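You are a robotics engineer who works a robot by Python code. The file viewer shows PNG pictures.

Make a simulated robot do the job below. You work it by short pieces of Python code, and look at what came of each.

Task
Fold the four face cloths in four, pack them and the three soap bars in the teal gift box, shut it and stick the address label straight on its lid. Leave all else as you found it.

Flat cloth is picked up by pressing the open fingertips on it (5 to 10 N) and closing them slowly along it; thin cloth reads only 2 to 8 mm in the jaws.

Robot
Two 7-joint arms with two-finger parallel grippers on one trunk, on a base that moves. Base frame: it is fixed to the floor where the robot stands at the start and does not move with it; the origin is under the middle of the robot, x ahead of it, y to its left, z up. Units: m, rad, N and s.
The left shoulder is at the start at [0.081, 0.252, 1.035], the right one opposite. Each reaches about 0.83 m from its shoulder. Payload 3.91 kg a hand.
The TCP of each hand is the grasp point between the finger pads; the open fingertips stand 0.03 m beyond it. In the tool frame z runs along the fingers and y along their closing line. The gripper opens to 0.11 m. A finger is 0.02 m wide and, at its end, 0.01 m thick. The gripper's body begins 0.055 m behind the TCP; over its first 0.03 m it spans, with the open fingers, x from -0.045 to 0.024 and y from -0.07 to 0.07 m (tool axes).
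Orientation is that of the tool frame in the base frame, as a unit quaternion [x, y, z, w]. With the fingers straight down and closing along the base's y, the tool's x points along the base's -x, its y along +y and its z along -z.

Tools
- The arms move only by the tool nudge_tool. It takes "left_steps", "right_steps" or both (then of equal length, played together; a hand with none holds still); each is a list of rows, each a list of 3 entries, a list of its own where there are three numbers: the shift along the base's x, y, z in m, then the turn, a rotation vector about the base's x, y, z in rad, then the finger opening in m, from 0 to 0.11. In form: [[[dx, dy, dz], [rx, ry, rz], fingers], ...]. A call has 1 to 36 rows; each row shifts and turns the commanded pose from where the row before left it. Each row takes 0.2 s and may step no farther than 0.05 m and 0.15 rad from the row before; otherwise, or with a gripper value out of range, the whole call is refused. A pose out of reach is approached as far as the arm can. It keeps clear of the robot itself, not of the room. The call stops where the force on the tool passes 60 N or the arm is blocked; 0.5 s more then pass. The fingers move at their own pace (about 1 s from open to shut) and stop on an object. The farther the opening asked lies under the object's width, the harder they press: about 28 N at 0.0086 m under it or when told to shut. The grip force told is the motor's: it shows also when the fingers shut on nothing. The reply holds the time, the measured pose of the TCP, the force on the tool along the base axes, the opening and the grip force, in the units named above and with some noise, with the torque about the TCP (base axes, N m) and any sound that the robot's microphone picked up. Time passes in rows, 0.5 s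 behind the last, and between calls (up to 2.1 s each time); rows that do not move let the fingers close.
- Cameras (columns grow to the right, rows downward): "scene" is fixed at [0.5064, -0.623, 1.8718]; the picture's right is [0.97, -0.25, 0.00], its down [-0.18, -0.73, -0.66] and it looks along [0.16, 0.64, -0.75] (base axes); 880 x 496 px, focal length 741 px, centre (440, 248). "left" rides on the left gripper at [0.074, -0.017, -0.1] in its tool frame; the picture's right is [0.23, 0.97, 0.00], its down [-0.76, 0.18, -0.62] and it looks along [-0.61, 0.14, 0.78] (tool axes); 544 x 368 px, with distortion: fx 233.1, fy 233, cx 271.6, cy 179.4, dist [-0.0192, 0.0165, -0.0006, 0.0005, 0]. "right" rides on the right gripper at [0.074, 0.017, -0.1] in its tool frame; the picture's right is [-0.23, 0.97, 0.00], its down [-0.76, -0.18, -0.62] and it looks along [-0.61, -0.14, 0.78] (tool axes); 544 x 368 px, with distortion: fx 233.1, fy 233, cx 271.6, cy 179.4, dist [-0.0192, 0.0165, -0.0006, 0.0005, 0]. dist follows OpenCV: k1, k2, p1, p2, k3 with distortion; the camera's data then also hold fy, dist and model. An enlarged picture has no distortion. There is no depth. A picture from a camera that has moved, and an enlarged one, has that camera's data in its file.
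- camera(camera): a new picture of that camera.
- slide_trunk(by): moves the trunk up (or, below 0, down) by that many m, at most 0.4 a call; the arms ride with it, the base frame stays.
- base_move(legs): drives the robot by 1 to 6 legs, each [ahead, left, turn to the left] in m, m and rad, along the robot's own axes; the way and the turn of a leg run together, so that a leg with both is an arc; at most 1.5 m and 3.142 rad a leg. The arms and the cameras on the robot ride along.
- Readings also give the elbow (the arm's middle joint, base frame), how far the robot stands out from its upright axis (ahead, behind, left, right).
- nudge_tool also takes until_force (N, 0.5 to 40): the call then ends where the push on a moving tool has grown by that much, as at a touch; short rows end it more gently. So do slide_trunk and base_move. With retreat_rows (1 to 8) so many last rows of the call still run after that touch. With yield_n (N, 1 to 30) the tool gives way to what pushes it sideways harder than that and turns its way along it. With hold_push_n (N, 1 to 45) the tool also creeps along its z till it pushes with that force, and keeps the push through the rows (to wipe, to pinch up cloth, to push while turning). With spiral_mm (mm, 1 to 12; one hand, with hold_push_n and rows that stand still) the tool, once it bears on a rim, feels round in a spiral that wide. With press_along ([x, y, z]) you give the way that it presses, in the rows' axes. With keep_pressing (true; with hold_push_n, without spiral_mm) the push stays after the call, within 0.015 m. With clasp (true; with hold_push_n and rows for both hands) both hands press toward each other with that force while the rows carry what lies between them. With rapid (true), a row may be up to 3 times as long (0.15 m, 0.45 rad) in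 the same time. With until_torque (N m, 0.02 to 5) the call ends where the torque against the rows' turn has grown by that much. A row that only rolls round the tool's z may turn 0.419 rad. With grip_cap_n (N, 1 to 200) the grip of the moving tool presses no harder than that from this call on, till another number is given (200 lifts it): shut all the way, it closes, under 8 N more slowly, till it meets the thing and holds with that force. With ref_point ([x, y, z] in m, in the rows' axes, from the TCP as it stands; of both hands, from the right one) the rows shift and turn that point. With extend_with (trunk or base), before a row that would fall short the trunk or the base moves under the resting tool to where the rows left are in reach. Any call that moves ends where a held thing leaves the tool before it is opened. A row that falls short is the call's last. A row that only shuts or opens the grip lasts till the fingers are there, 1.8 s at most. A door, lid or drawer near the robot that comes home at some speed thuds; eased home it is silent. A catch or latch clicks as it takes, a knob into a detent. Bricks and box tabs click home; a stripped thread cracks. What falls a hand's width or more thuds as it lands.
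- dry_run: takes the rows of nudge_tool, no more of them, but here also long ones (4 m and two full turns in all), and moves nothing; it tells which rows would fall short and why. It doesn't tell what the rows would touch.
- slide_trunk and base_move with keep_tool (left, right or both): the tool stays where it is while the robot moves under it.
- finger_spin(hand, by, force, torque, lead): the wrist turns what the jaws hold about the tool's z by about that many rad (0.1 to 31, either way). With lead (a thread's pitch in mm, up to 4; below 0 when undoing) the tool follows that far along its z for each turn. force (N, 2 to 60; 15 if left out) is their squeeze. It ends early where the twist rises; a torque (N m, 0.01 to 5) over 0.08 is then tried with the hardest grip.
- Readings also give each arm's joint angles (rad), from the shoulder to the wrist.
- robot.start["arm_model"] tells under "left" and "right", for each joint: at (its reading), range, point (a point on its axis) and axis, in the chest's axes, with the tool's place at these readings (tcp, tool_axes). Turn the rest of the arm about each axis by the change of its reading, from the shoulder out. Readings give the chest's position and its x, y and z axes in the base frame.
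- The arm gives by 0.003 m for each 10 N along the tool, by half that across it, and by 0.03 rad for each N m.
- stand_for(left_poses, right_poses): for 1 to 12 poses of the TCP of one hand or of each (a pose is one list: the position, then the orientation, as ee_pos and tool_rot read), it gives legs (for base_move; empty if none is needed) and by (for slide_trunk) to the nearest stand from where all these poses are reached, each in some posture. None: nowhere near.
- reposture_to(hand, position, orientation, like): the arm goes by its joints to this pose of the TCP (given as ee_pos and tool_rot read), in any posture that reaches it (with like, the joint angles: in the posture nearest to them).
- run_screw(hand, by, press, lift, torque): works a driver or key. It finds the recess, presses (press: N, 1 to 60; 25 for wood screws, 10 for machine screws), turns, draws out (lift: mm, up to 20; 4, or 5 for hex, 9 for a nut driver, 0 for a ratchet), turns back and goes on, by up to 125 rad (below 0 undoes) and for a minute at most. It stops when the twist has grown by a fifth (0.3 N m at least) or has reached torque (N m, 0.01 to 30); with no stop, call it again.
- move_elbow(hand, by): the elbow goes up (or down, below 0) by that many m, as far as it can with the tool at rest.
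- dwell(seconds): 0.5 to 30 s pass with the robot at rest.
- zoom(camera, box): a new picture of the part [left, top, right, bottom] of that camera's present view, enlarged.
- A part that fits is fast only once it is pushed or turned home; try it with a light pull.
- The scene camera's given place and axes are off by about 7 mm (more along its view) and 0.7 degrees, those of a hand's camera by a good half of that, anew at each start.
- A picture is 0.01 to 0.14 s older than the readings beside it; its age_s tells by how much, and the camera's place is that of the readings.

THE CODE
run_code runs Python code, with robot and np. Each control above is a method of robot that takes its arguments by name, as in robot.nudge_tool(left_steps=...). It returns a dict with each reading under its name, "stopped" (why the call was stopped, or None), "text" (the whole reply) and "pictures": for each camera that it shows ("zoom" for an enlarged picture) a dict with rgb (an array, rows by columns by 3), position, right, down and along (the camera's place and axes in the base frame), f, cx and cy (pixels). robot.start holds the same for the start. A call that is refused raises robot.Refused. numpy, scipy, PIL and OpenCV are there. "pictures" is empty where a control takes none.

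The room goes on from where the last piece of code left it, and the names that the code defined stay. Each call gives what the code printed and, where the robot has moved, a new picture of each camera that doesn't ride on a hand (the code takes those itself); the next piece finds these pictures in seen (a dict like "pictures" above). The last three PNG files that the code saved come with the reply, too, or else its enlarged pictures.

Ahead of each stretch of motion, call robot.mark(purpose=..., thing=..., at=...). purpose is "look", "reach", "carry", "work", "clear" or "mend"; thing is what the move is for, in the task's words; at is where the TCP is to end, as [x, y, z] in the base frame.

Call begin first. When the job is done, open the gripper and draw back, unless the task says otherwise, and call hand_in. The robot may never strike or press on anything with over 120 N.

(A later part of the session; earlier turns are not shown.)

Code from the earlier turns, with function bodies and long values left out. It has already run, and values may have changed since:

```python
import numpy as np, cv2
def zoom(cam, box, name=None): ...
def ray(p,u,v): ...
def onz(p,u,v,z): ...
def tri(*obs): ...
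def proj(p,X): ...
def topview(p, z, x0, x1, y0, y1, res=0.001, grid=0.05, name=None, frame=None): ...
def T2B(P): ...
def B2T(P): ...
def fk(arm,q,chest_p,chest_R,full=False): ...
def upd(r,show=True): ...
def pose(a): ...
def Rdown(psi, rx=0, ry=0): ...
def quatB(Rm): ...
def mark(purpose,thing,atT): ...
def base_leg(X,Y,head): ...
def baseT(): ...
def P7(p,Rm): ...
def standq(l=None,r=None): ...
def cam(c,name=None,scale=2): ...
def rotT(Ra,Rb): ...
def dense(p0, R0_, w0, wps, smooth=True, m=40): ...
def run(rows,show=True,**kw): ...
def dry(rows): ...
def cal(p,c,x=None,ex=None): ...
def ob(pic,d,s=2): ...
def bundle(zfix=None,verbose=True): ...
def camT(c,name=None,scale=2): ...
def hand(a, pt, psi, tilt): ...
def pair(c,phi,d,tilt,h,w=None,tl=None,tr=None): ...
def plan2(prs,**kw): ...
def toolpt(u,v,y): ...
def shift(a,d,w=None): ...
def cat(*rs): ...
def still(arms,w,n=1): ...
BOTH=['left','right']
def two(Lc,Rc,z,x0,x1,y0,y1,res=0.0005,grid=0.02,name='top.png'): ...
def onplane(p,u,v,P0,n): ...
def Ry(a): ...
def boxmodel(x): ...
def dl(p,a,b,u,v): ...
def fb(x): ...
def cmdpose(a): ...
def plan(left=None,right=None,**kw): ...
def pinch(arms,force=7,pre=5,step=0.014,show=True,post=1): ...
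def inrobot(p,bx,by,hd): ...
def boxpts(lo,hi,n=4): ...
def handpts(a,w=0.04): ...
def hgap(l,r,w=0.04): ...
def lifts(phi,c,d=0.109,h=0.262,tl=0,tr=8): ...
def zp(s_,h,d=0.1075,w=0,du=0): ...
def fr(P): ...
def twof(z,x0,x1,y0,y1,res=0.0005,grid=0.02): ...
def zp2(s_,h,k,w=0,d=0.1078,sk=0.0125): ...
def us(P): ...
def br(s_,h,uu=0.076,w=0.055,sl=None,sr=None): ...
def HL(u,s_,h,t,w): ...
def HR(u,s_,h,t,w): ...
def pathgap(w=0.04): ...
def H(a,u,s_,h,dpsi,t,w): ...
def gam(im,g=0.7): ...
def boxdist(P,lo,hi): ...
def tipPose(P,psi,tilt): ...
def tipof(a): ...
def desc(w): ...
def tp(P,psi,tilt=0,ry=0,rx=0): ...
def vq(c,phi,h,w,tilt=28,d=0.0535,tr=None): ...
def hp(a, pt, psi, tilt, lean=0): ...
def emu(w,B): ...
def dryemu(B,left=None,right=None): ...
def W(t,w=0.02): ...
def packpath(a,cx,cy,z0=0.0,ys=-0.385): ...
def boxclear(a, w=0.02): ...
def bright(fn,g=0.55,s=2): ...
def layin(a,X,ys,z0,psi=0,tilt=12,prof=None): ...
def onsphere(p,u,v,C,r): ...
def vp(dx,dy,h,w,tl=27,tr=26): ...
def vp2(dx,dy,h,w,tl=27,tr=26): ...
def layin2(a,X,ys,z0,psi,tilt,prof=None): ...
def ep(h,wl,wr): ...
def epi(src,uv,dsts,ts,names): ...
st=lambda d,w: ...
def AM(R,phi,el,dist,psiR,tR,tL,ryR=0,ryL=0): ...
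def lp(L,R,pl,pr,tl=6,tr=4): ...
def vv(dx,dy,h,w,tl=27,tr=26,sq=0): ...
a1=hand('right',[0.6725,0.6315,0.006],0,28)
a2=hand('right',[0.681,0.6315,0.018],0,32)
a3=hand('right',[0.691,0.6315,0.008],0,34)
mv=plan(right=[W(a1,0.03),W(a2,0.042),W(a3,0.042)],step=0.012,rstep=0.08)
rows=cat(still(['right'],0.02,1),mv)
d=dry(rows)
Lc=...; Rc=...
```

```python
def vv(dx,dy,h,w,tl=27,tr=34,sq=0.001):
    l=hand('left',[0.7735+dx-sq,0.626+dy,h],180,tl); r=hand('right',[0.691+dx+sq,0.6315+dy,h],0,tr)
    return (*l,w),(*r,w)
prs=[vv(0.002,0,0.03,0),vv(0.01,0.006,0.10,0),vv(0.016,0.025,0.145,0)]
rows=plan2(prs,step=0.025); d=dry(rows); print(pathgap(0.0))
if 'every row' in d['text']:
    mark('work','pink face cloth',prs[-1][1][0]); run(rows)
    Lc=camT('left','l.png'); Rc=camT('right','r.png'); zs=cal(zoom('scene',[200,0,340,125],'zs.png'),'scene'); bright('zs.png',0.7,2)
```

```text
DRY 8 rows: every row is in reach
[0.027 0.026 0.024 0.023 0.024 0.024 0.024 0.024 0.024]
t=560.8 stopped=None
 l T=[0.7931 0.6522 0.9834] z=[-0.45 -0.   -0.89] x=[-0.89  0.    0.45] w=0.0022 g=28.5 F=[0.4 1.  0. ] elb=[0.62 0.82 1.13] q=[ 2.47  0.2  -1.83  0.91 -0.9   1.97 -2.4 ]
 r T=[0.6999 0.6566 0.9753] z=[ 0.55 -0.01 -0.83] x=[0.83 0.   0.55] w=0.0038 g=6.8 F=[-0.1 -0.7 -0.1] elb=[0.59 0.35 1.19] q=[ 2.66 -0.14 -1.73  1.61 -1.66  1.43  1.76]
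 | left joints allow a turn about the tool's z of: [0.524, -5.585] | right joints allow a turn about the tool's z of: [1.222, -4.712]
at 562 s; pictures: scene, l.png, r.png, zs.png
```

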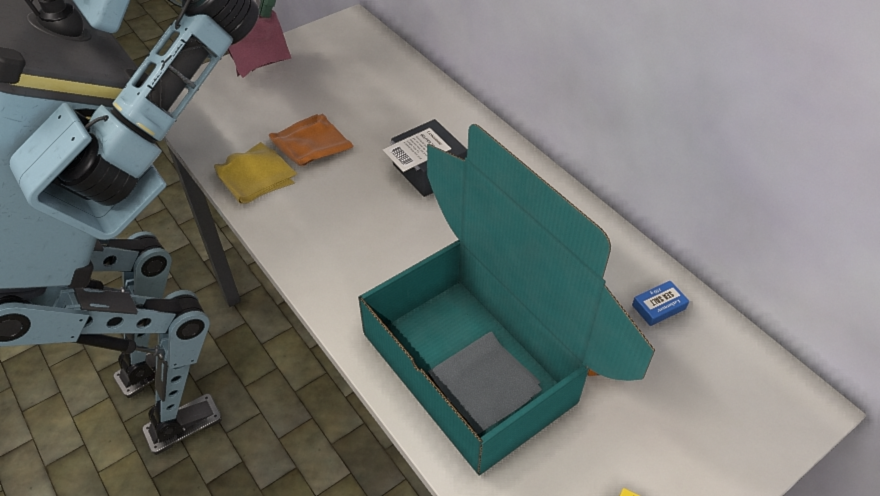

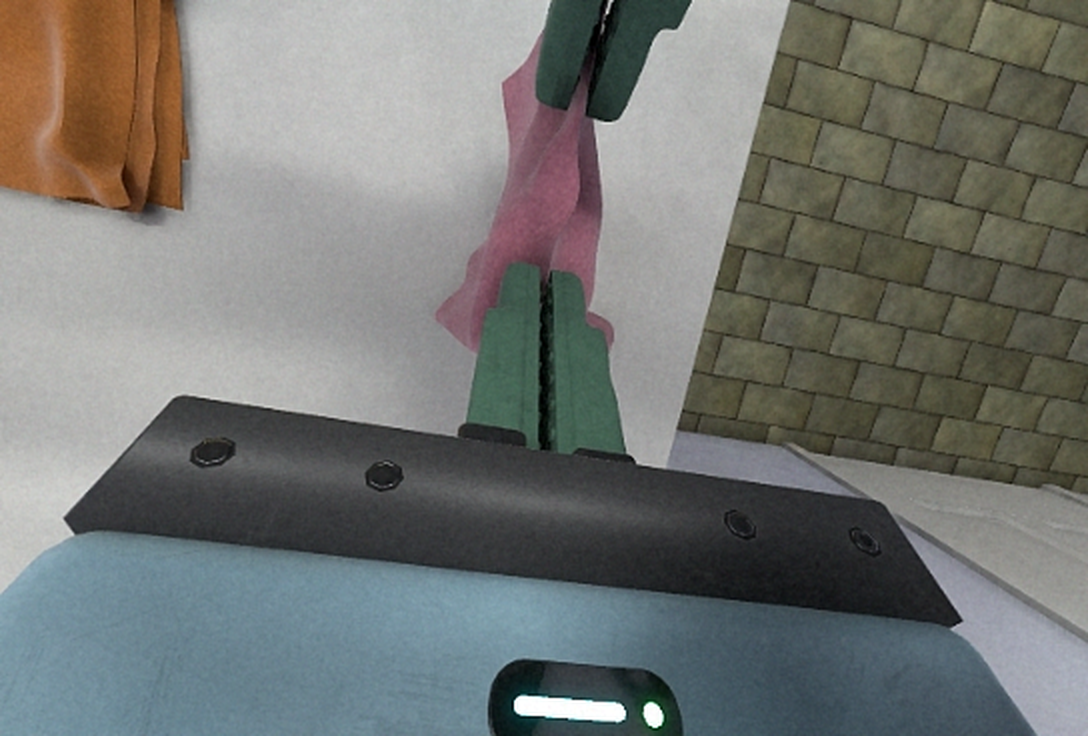

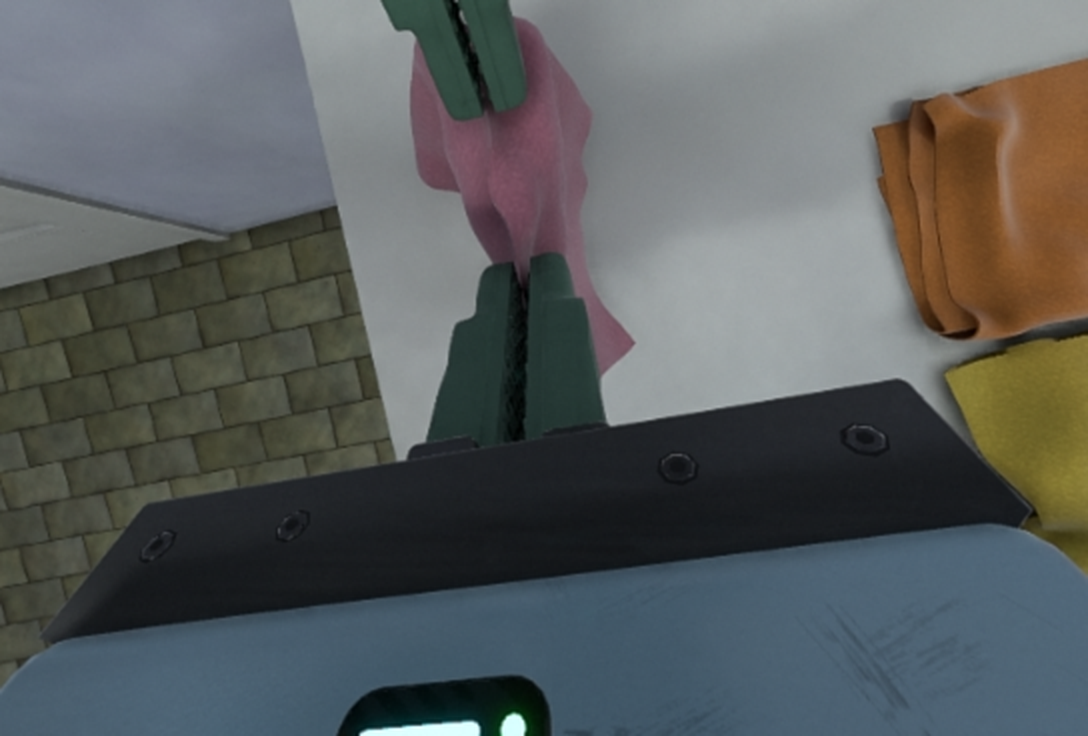

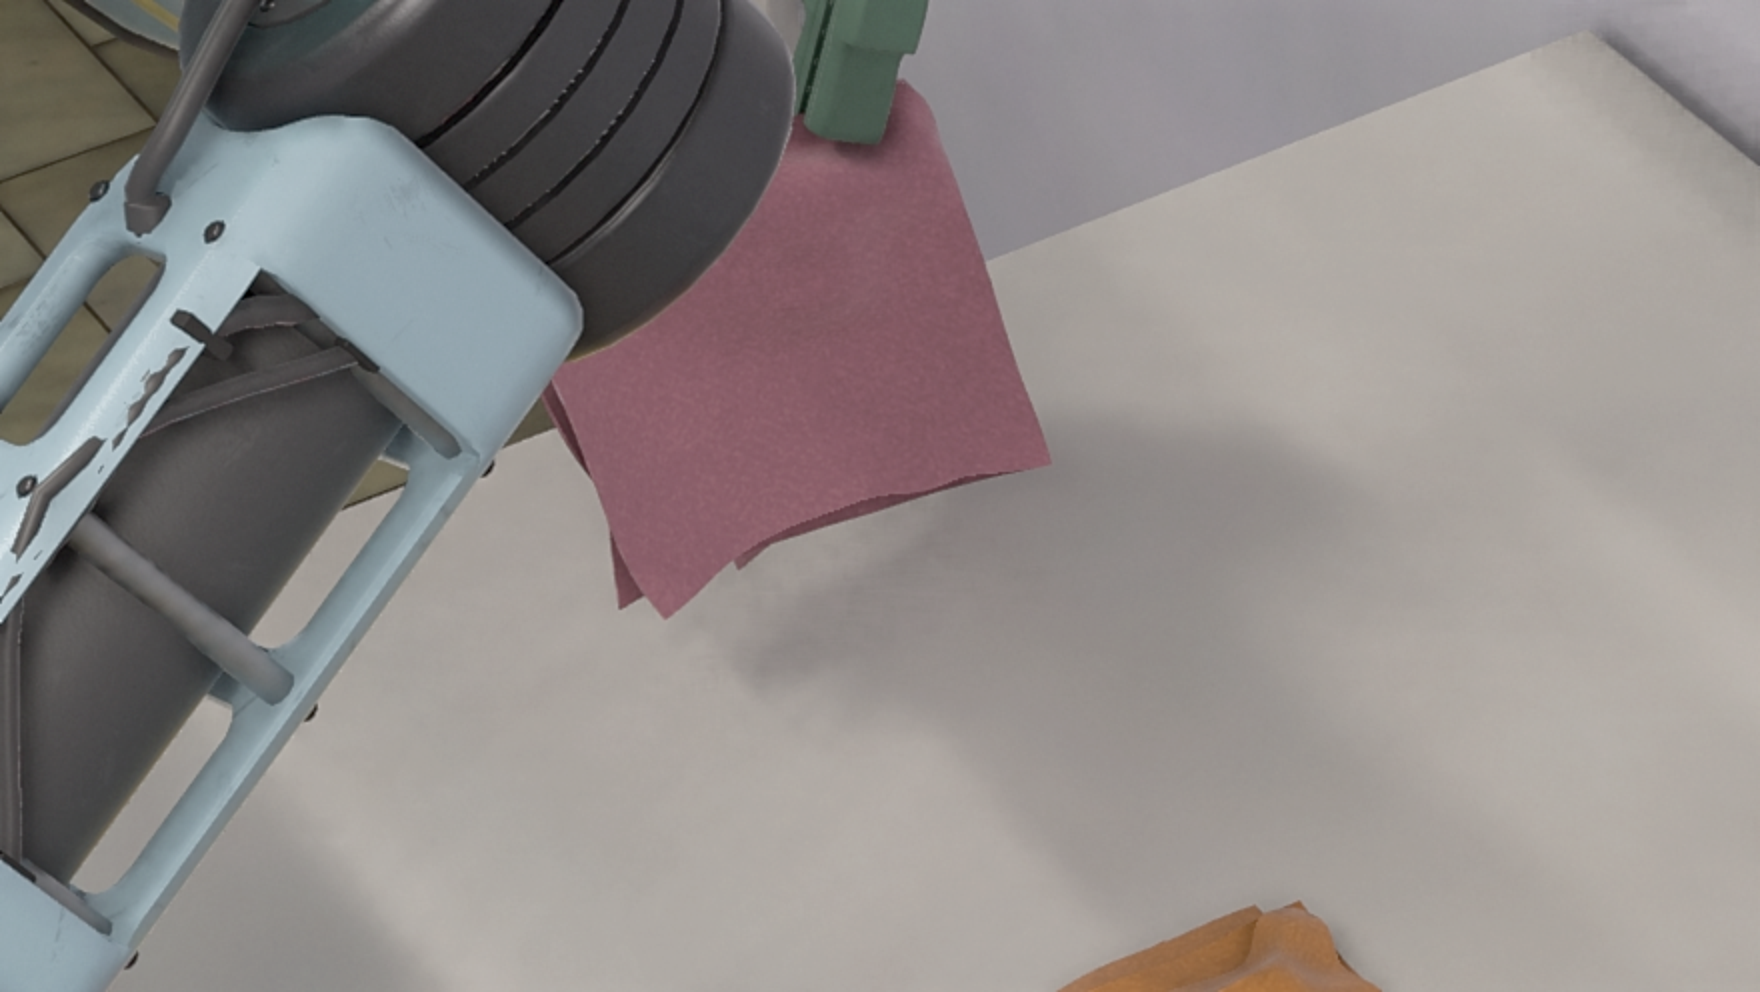

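```python
print('D',tri((zs,667/2,617/2),(Rc,635/2,343/2),(Lc,502/2,83/2)))
print('far',tri((zs,1050/2,463/2),(Lc,436/2,316/2)))
for nm,uv in {'A':(620,608),'B':(738,568)}.items():
    print(nm,[onplane(zs,uv[0]/2,uv[1]/2,(0,y,0),(0,1,0)) for y in (0.64,0.655,0.67)])
zr=cal(zoom('right',[170,0,370,210],'zr.png'),'right'); bright('zr.png',0.6,2)
zl=cal(zoom('left',[180,0,360,200],'zl.png'),'left'); bright('zl.png',0.6,2)
```

```text
D (array([0.6854, 0.6227, 0.8451]), [0.0023, 0.0022, 0.0036])
far (array([0.807 , 0.6131, 0.8516]), [0.0009, 0.0009])
A [array([0.6805, 0.64  , 0.8397]), array([0.6854, 0.655 , 0.8286]), array([0.6902, 0.67  , 0.8175])]
B [array([0.7177, 0.64  , 0.8376]), array([0.7229, 0.655 , 0.8265]), array([0.7281, 0.67  , 0.8154])]
at 562 s; pictures: zr.png, zl.png
```

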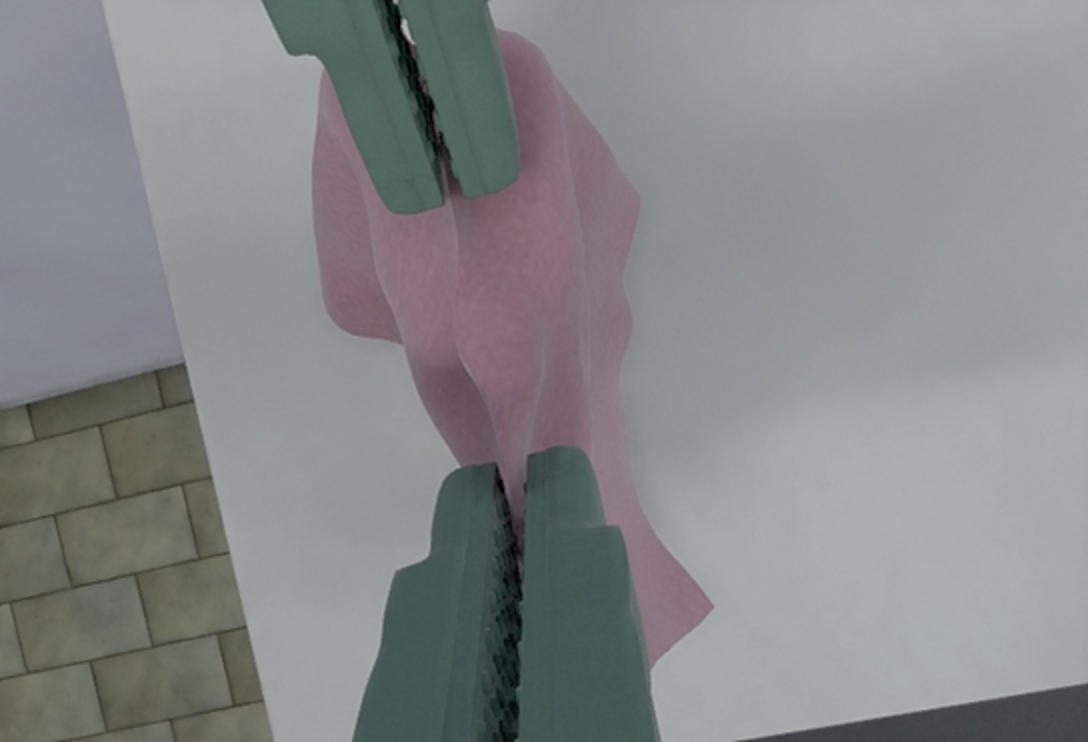

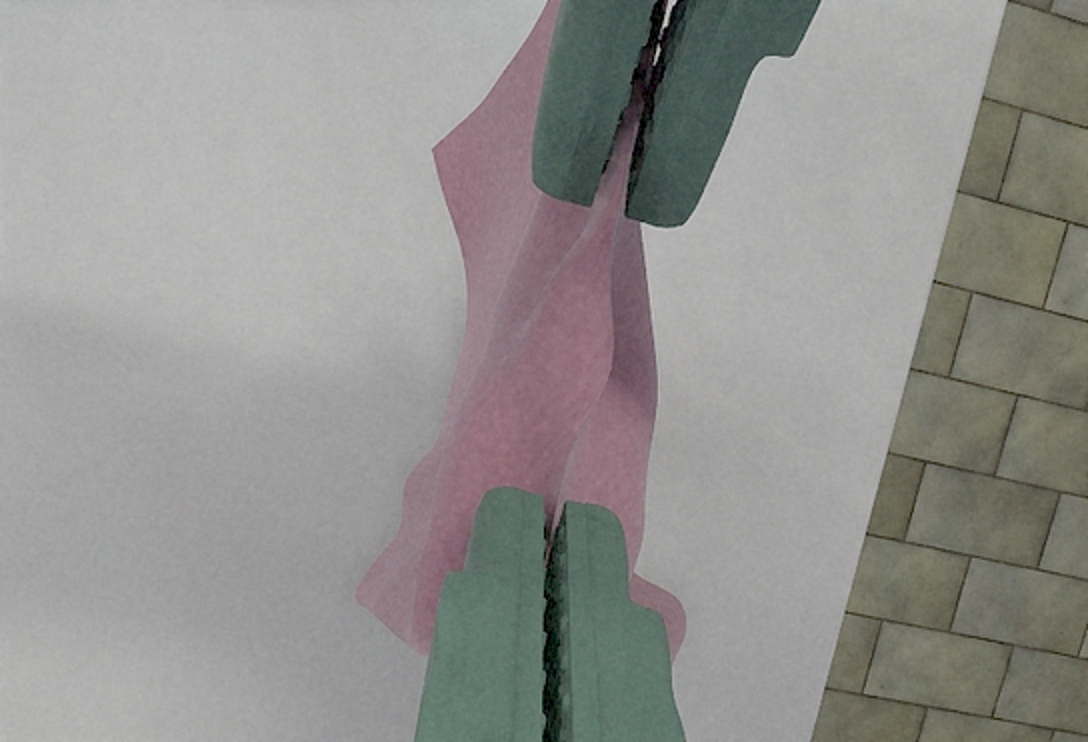

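```python
y0=0.54-0.6315
prs=[vv(0.016,-0.04,0.146,0),vv(0.016,y0,0.142,0)]
rows=plan2(prs,step=0.04); d=dry(rows)
prs2=[vv(0.016,y0+dy,h,0) for dy,h in ((0.009,0.115),(0.048,0.098),(0.093,0.064),(0.133,0.027),(0.152,0.013))]
d2=dry(plan2(prs+prs2,step=0.03))
if 'every row' in d['text'] and 'every row' in d2['text']:
    mark('work','pink face cloth',prs2[-1][1][0]); run(rows)
    Lc=camT('left','l.png'); Rc=camT('right','r.png'); zs=cal(zoom('scene',[210,10,350,135],'zs.png'),'scene'); bright('zs.png',0.7,2)
```

```text
DRY 4 rows: left hand would fall short: row 4 (row 4: the arm would meet the robot's body; short by 0.007 m and 0.0 rad; no clear posture reaches the last pose from here; it does with the base 0.071 m ahead and -0.071 to the left and the trunk moved by -0.15; it does with the tool turned by [-0.436, -0.175, 0.244] rad about the base axes; with extend_with the robot looks for a place from which the rows are in reach)
DRY 12 rows: every row is in reach
at 562 s; pictures: scene
```

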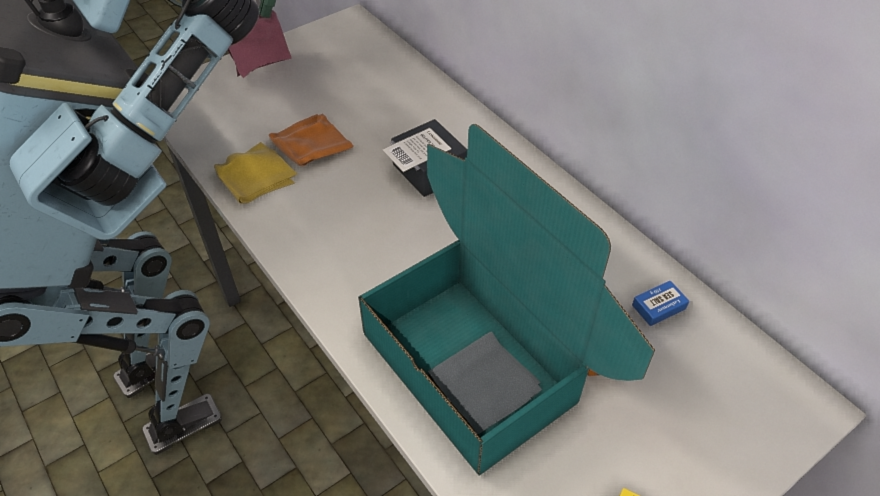

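```python
y0=0.558-0.6315
prs=[vv(0.014,-0.03,0.146,0),vv(0.012,y0,0.142,0)]
rows=plan2(prs,step=0.04); d=dry(rows)
prs2=[vv(0.012,y0+dy,h,0) for dy,h in ((0.009,0.115),(0.048,0.098),(0.093,0.064),(0.133,0.027),(0.150,0.013))]
d2=dry(plan2(prs+prs2,step=0.03))
if 'every row' in d['text'] and 'every row' in d2['text']:
    mark('work','pink face cloth',prs2[-1][1][0]); run(rows)
    Lc=camT('left','l.png'); Rc=camT('right','r.png'); zs=cal(zoom('scene',[210,10,350,135],'zs.png'),'scene'); bright('zs.png',0.7,2)
```

```text
DRY 4 rows: every row is in reach
DRY 12 rows: every row is in reach
t=563.4 stopped=None
 l T=[0.7896 0.5523 0.9785] z=[-0.46  0.   -0.89] x=[-0.89 -0.    0.46] w=0.0022 g=27.8 F=[-0.2  0.8  0.1] elb=[0.62 0.73 1.11] q=[ 2.42 -0.09 -1.78  0.61 -0.9   2.   -2.36]
 r T=[0.6953 0.5581 0.973 ] z=[ 0.56  0.   -0.83] x=[0.83 0.01 0.56] w=0.0038 g=6.9 F=[ 0.3 -0.7  0.2] elb=[0.59 0.26 1.2 ] q=[ 2.68  0.16 -1.76  1.95 -1.71  1.4   1.79]
 | left joints allow a turn about the tool's z of: [0.524, -4.014] | right joints allow a turn about the tool's z of: [1.222, -4.712]
at 564 s; pictures: scene, l.png, r.png, zs.png
```

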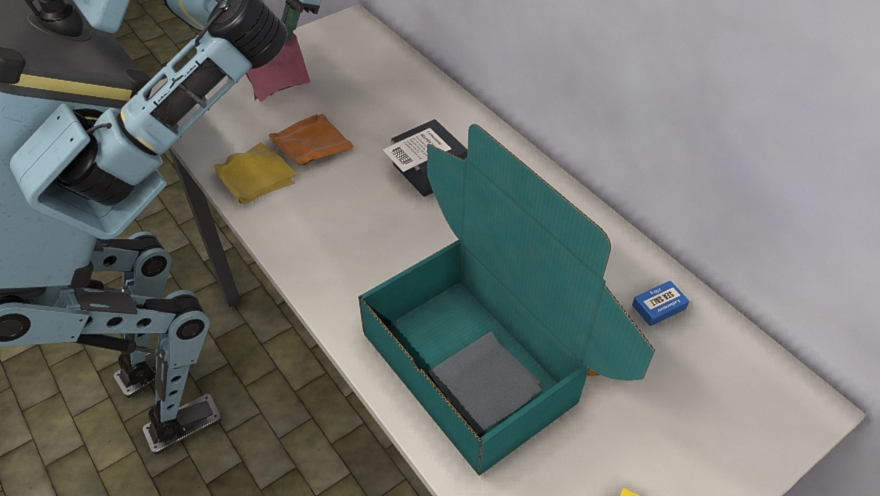

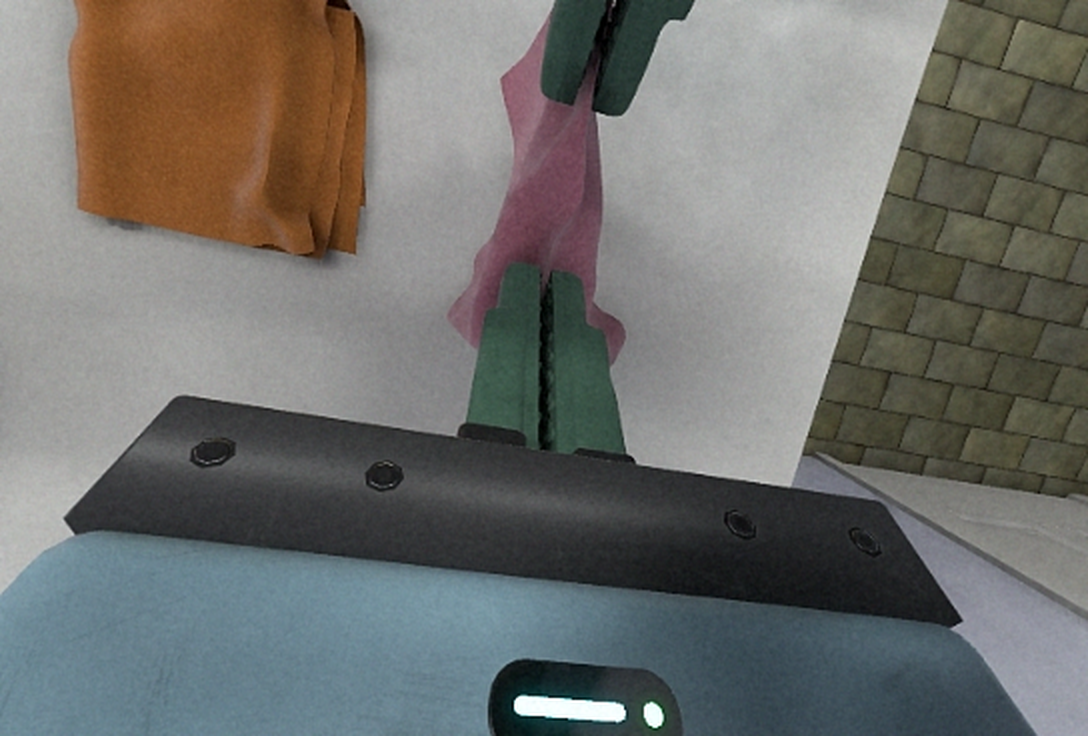

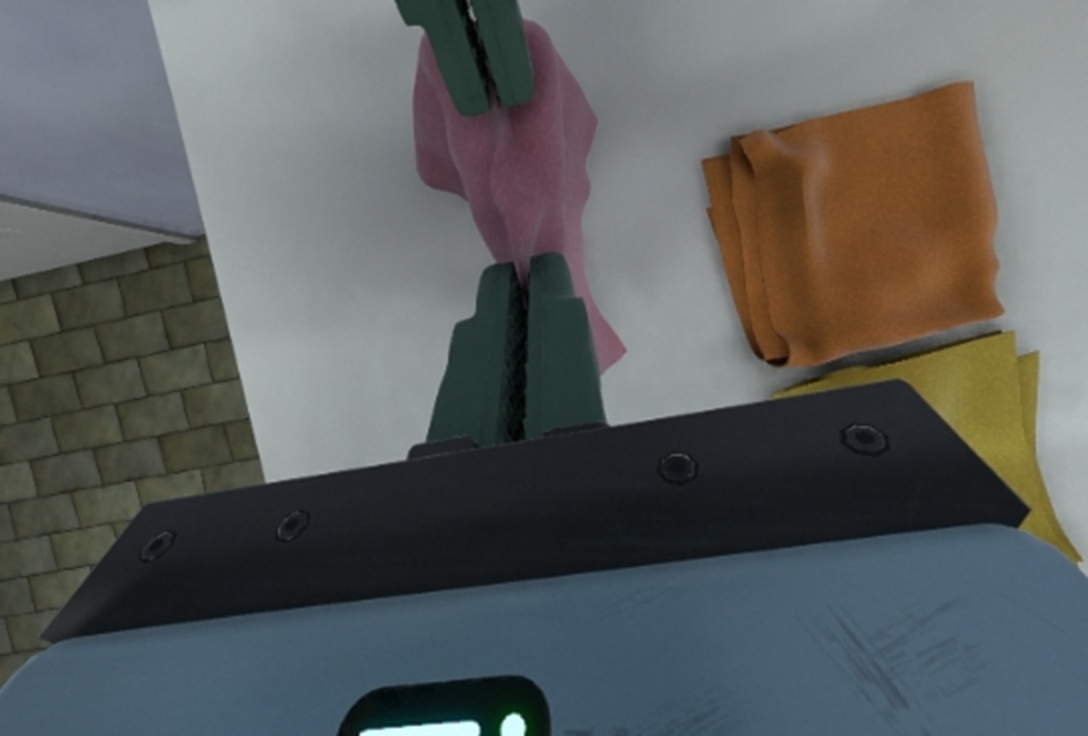

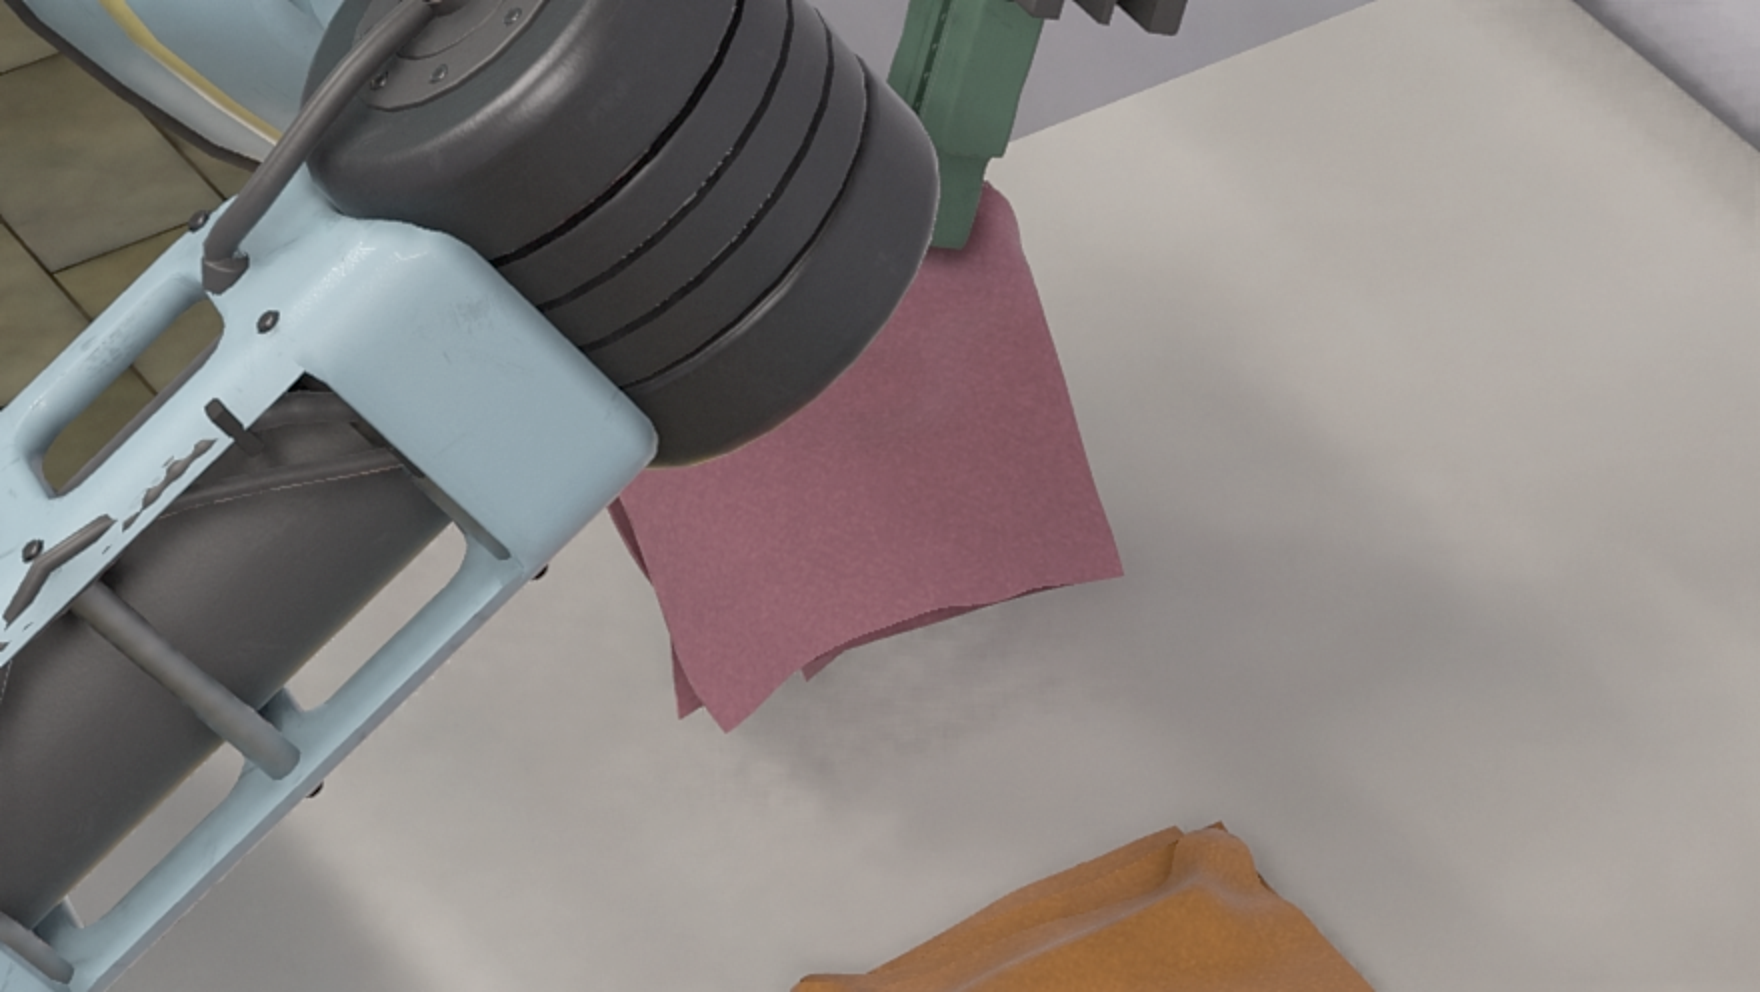

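```python
rows=plan2(prs2,step=0.025); d=dry(rows)
if 'every row' in d['text']:
    mark('work','pink face cloth',prs2[-1][1][0]); run(rows)
    Lc=camT('left','l.png'); Rc=camT('right','r.png'); zs=cal(zoom('scene',[210,20,350,135],'zs.png'),'scene'); bright('zs.png',0.7,2)
```

```text
DRY 10 rows: every row is in reach
t=569.5 stopped=None
 l T=[0.7888 0.7024 0.8515] z=[-0.45 -0.   -0.89] x=[-0.89 -0.    0.45] w=0.0022 g=28.2 F=[0.2 0.8 0.1] elb=[0.62 0.88 1.07] q=[ 2.3   0.37 -1.91  1.11 -1.02  1.74 -2.44]
 r T=[0.6958 0.7076 0.8446] z=[ 0.56 -0.   -0.83] x=[ 0.83 -0.    0.56] w=0.0038 g=6.9 F=[ 0.2 -0.8  0.4] elb=[0.61 0.4  1.  ] q=[ 2.06 -0.28 -1.59  1.46 -2.26  1.67  1.71]
 | left joints allow a turn about the tool's z of: [0.524, -5.585] | right joints allow a turn about the tool's z of: [1.571, 0.0]
at 570 s; pictures: scene, l.png, r.png, zs.png
```

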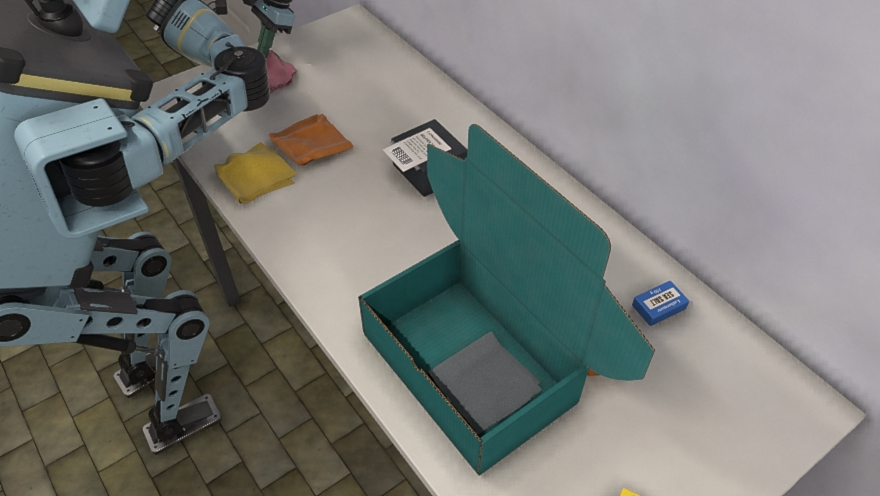

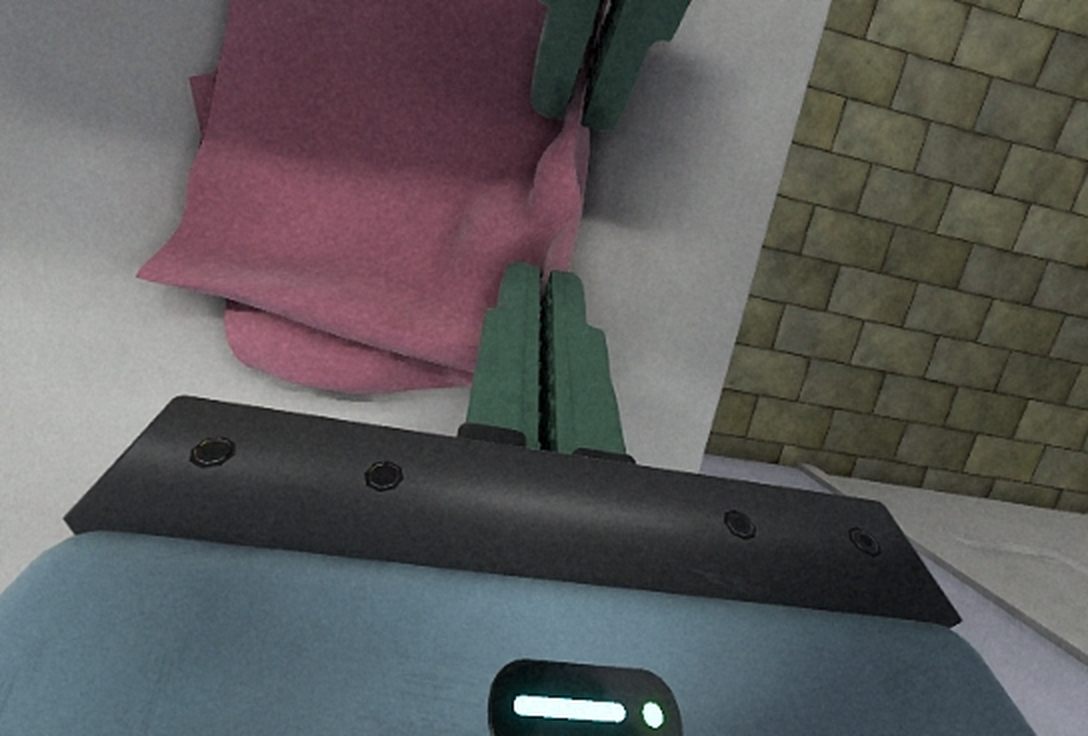

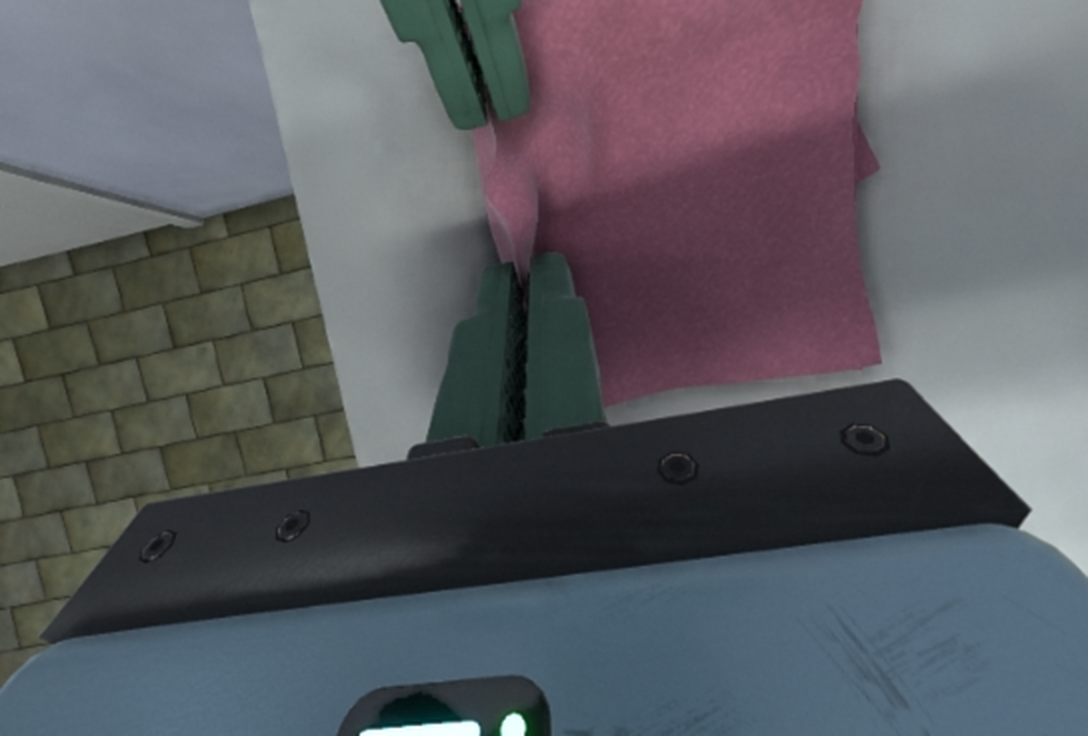

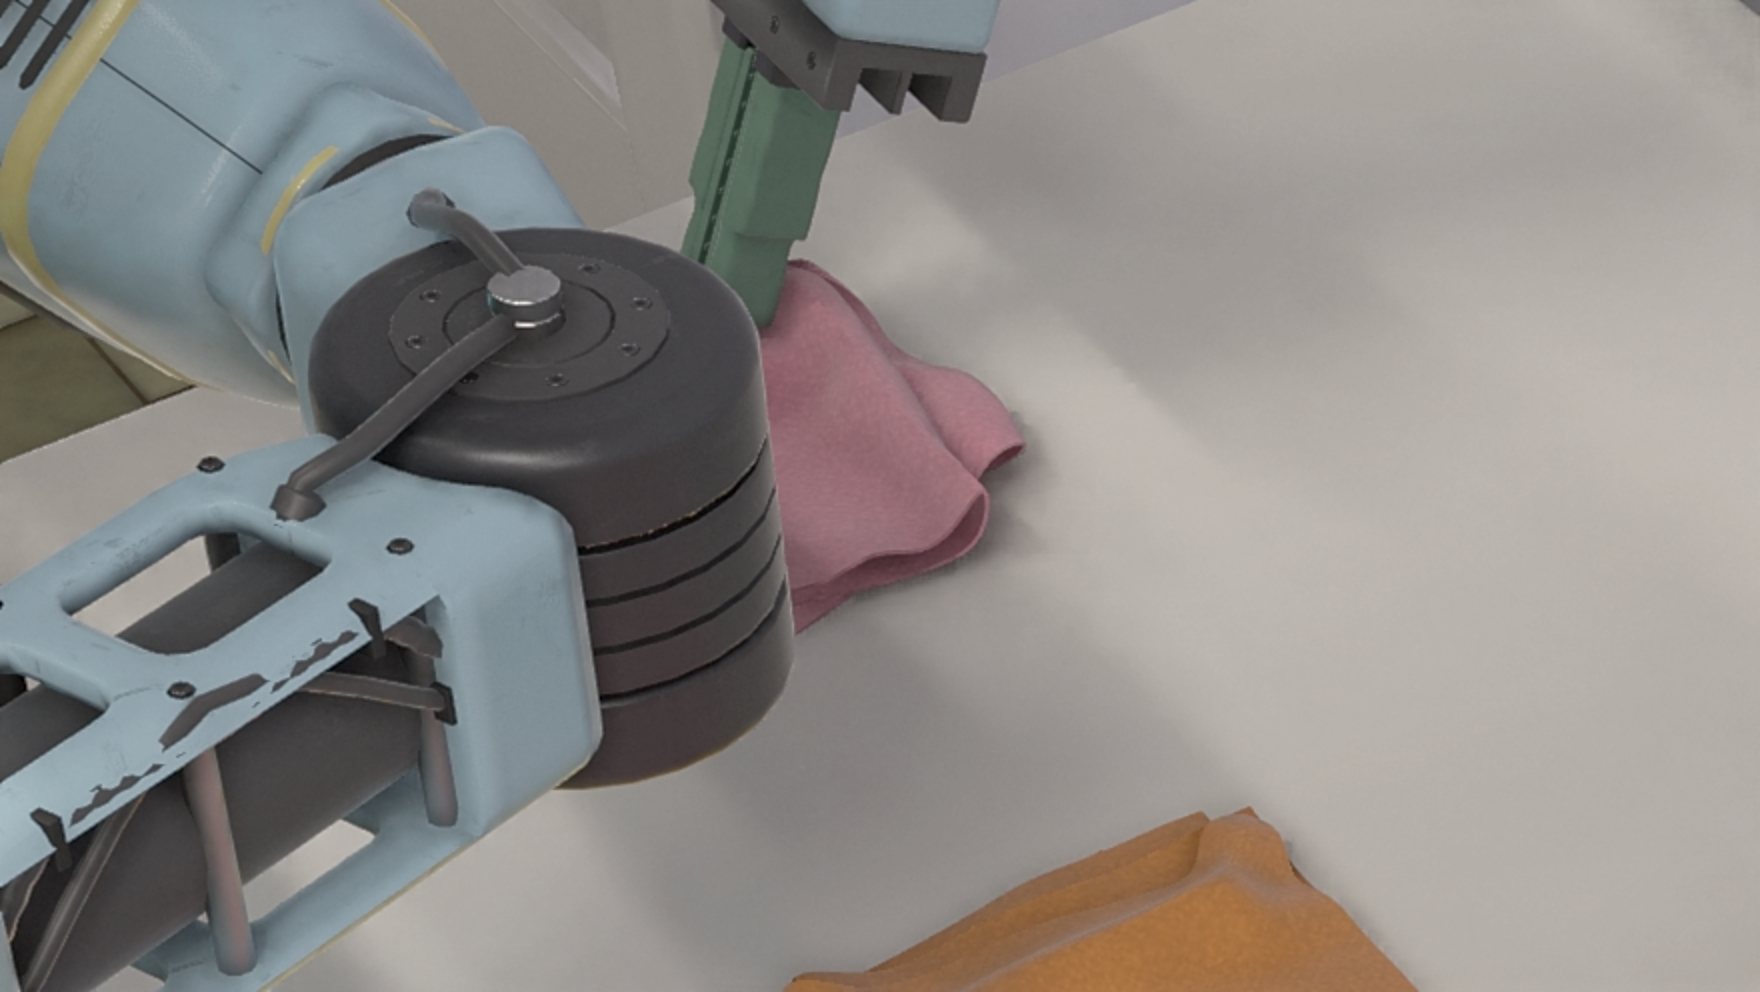

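```python
print('B',onz(Rc,879/2,167/2,0.803),onz(Lc,190/2,77/2,0.803),'D',onz(Rc,881/2,362/2,0.806))
two(Lc,Rc,0.805,0.64,0.86,0.56,0.75,res=0.0003); bright('top.png',0.6,1)
```

```text
B [0.7281 0.5929 0.803 ] [0.7314 0.5855 0.803 ] D [0.6668 0.6023 0.806 ]
at 570 s; pictures: top.png
```

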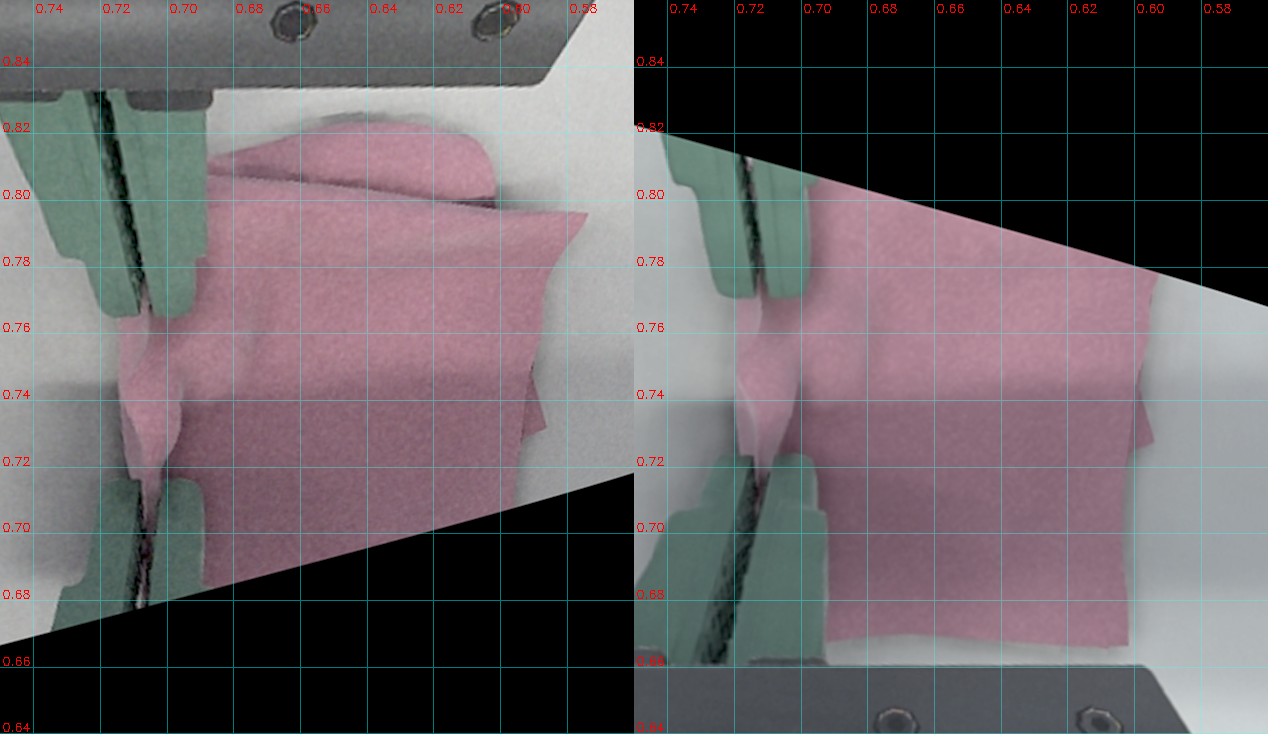

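```python
def wp(P,psi=90,ry=-14,tilt=0):
    # P: middle of the fingertips' lowest edge (fingers shut), hand leaning toward -X by -ry
    t,Rm=tp((0,0,0),psi,tilt,ry)
    off=np.array([np.cos(np.radians(ry)),0,-np.sin(np.radians(ry))])*0.0105
    return t+np.array([P[0],P[1],0.801+P[2]])+off,Rm
L0=pose('left')
for psi in (90,75,105):
    for ry in (-10,-16,-22):
        print(psi,ry,round(hgap(L0,wp((0.733,0.595,0.002),psi,ry),0.0),3),round(hgap(L0,wp((0.733,0.585,0.035),psi,ry),0.0),3))
print(wp((0.733,0.595,0.002))[0],wp((0.733,0.595,0.002))[1][:,2])
```

```text
90 -10 0.007 0.002
90 -16 0.014 0.007
90 -22 0.02 0.023
75 -10 0.004 0.002
75 -16 0.004 0.006
75 -22 0.011 0.004
105 -10 0.007 0.013
105 -16 0.014 0.024
105 -22 0.022 0.035
[0.7359 0.595  0.8346] [ 0.2419  0.     -0.9703]
at 570 s; pictures: none, as the robot has not moved
```

```python
for tl in (14,20,26,32):
    for ln in (0,5):
        print(tl,ln,[round(hgap(L0,hp('right',[0.733,y,h],0,tl,ln),0.0),3) for y,h in ((0.595,0.002),(0.585,0.035),(0.65,0.05))])
```

```text
14 0 [np.float64(0.02), np.float64(0.022), np.float64(0.009)]
14 5 [np.float64(0.03), np.float64(0.028), np.float64(0.011)]
20 0 [np.float64(0.032), np.float64(0.034), np.float64(0.016)]
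20 5 [np.float64(0.044), np.float64(0.037), np.float64(0.02)]
26 0 [np.float64(0.049), np.float64(0.046), np.float64(0.018)]
26 5 [np.float64(0.057), np.float64(0.046), np.float64(0.029)]
32 0 [np.float64(0.067), np.float64(0.056), np.float64(0.02)]
32 5 [np.float64(0.071), np.float64(0.056), np.float64(0.032)]
at 570 s; pictures: none, as the robot has not moved
```

```python
a0=hand('right',[0.703,0.716,0.022],0,34); a1=hand('right',[0.70,0.71,0.052],0,34); a2=hand('right',[0.715,0.63,0.052],0,28); a3=hp('right',[0.734,0.58,0.03],0,24); a4=hp('right',[0.734,0.579,0.012],0,24)
mv=plan(right=[W(a0,0.024),W(a1,0.024),W(a2,0.012),W(a3,0.0),W(a4,0.0)],step=0.03)
n=0
for r in mv['right_steps'][:3]: r[2]=0.024
rows=cat(still(['right'],0.024,1),mv); d=dry(rows); print(pathgap(0.02),[r[2] for r in rows['right_steps']])
if 'every row' in d['text']:
    mark('mend','pink face cloth',a4[0]); run(rows)
    Lc=camT('left','l.png'); Rc=camT('right','r.png'); two(Lc,Rc,0.803,0.66,0.84,0.55,0.70,res=0.00025); bright('top.png',0.6,1)
```

```text
DRY 9 rows: right hand would fall short: row 2 (row 2: the arm would meet the robot's body; short by 0.016 m and 0.0 rad; another posture of the arm reaches the last pose; with extend_with the robot looks for a place from which the rows are in reach)
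[0.023 0.028 0.031 0.024 0.022 0.043 0.044 0.046 0.051] [0.024, 0.024, 0.024, 0.024, 0.015343188689702598, 0.010865013286292519, 0.005039370935992021, 0.0, 0.0]
at 570 s; pictures: scene
```

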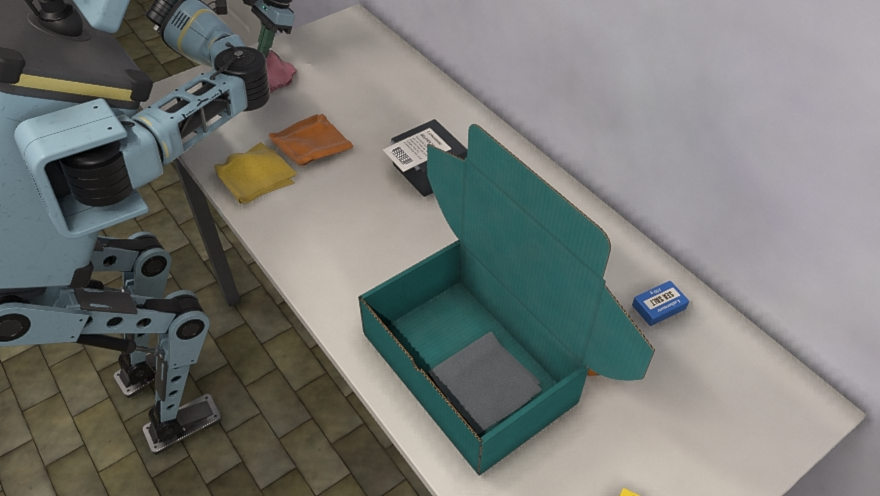

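```python
a0=hand('right',[0.703,0.7065,0.028],0,34); a1=hand('right',[0.702,0.70,0.054],0,34); a2=hand('right',[0.715,0.63,0.052],0,28)
mv=plan(right=[W(a0,0.024),W(a1,0.024),W(a2,0.012),W(a3,0.0),W(a4,0.0)],step=0.03)
for r in mv['right_steps'][:3]: r[2]=0.024
rows=cat(still(['right'],0.024,1),mv); d=dry(rows); print(pathgap(0.02),[r[2] for r in rows['right_steps']])
if 'every row' in d['text']:
    mark('mend','pink face cloth',a4[0]); run(rows)
    Lc=camT('left','l.png'); Rc=camT('right','r.png'); two(Lc,Rc,0.803,0.66,0.84,0.55,0.70,res=0.00025); bright('top.png',0.6,1)
```

```text
DRY 9 rows: every row is in reach
[0.023 0.025 0.029 0.025 0.025 0.047 0.043 0.046 0.051] [0.024, 0.024, 0.024, 0.024, 0.014876967380477609, 0.010039871254737983, 0.004544285717059301, 0.0, 0.0]
t=572.1 stopped=None
 l T=[0.7887 0.7024 0.8517] z=[-0.45 -0.   -0.89] x=[-0.89 -0.    0.45] w=0.0022 g=27.8 F=[0.1 0.8 0.2] elb=[0.62 0.88 1.07] q=[ 2.3   0.36 -1.91  1.1  -1.02  1.74 -2.44]
 r T=[0.7298 0.5789 0.8446] z=[ 0.41  0.01 -0.91] x=[ 0.91 -0.    0.41] w=0.0000 g=22.0 F=[-0.4 -0.6  0.4] elb=[0.63 0.27 0.99] q=[ 2.02  0.11 -1.48  1.73 -2.12  1.66  1.56]
 | right joints allow a turn about the tool's z of: [1.745, -4.712]
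at 572 s; pictures: scene, l.png, r.png, top.png
```

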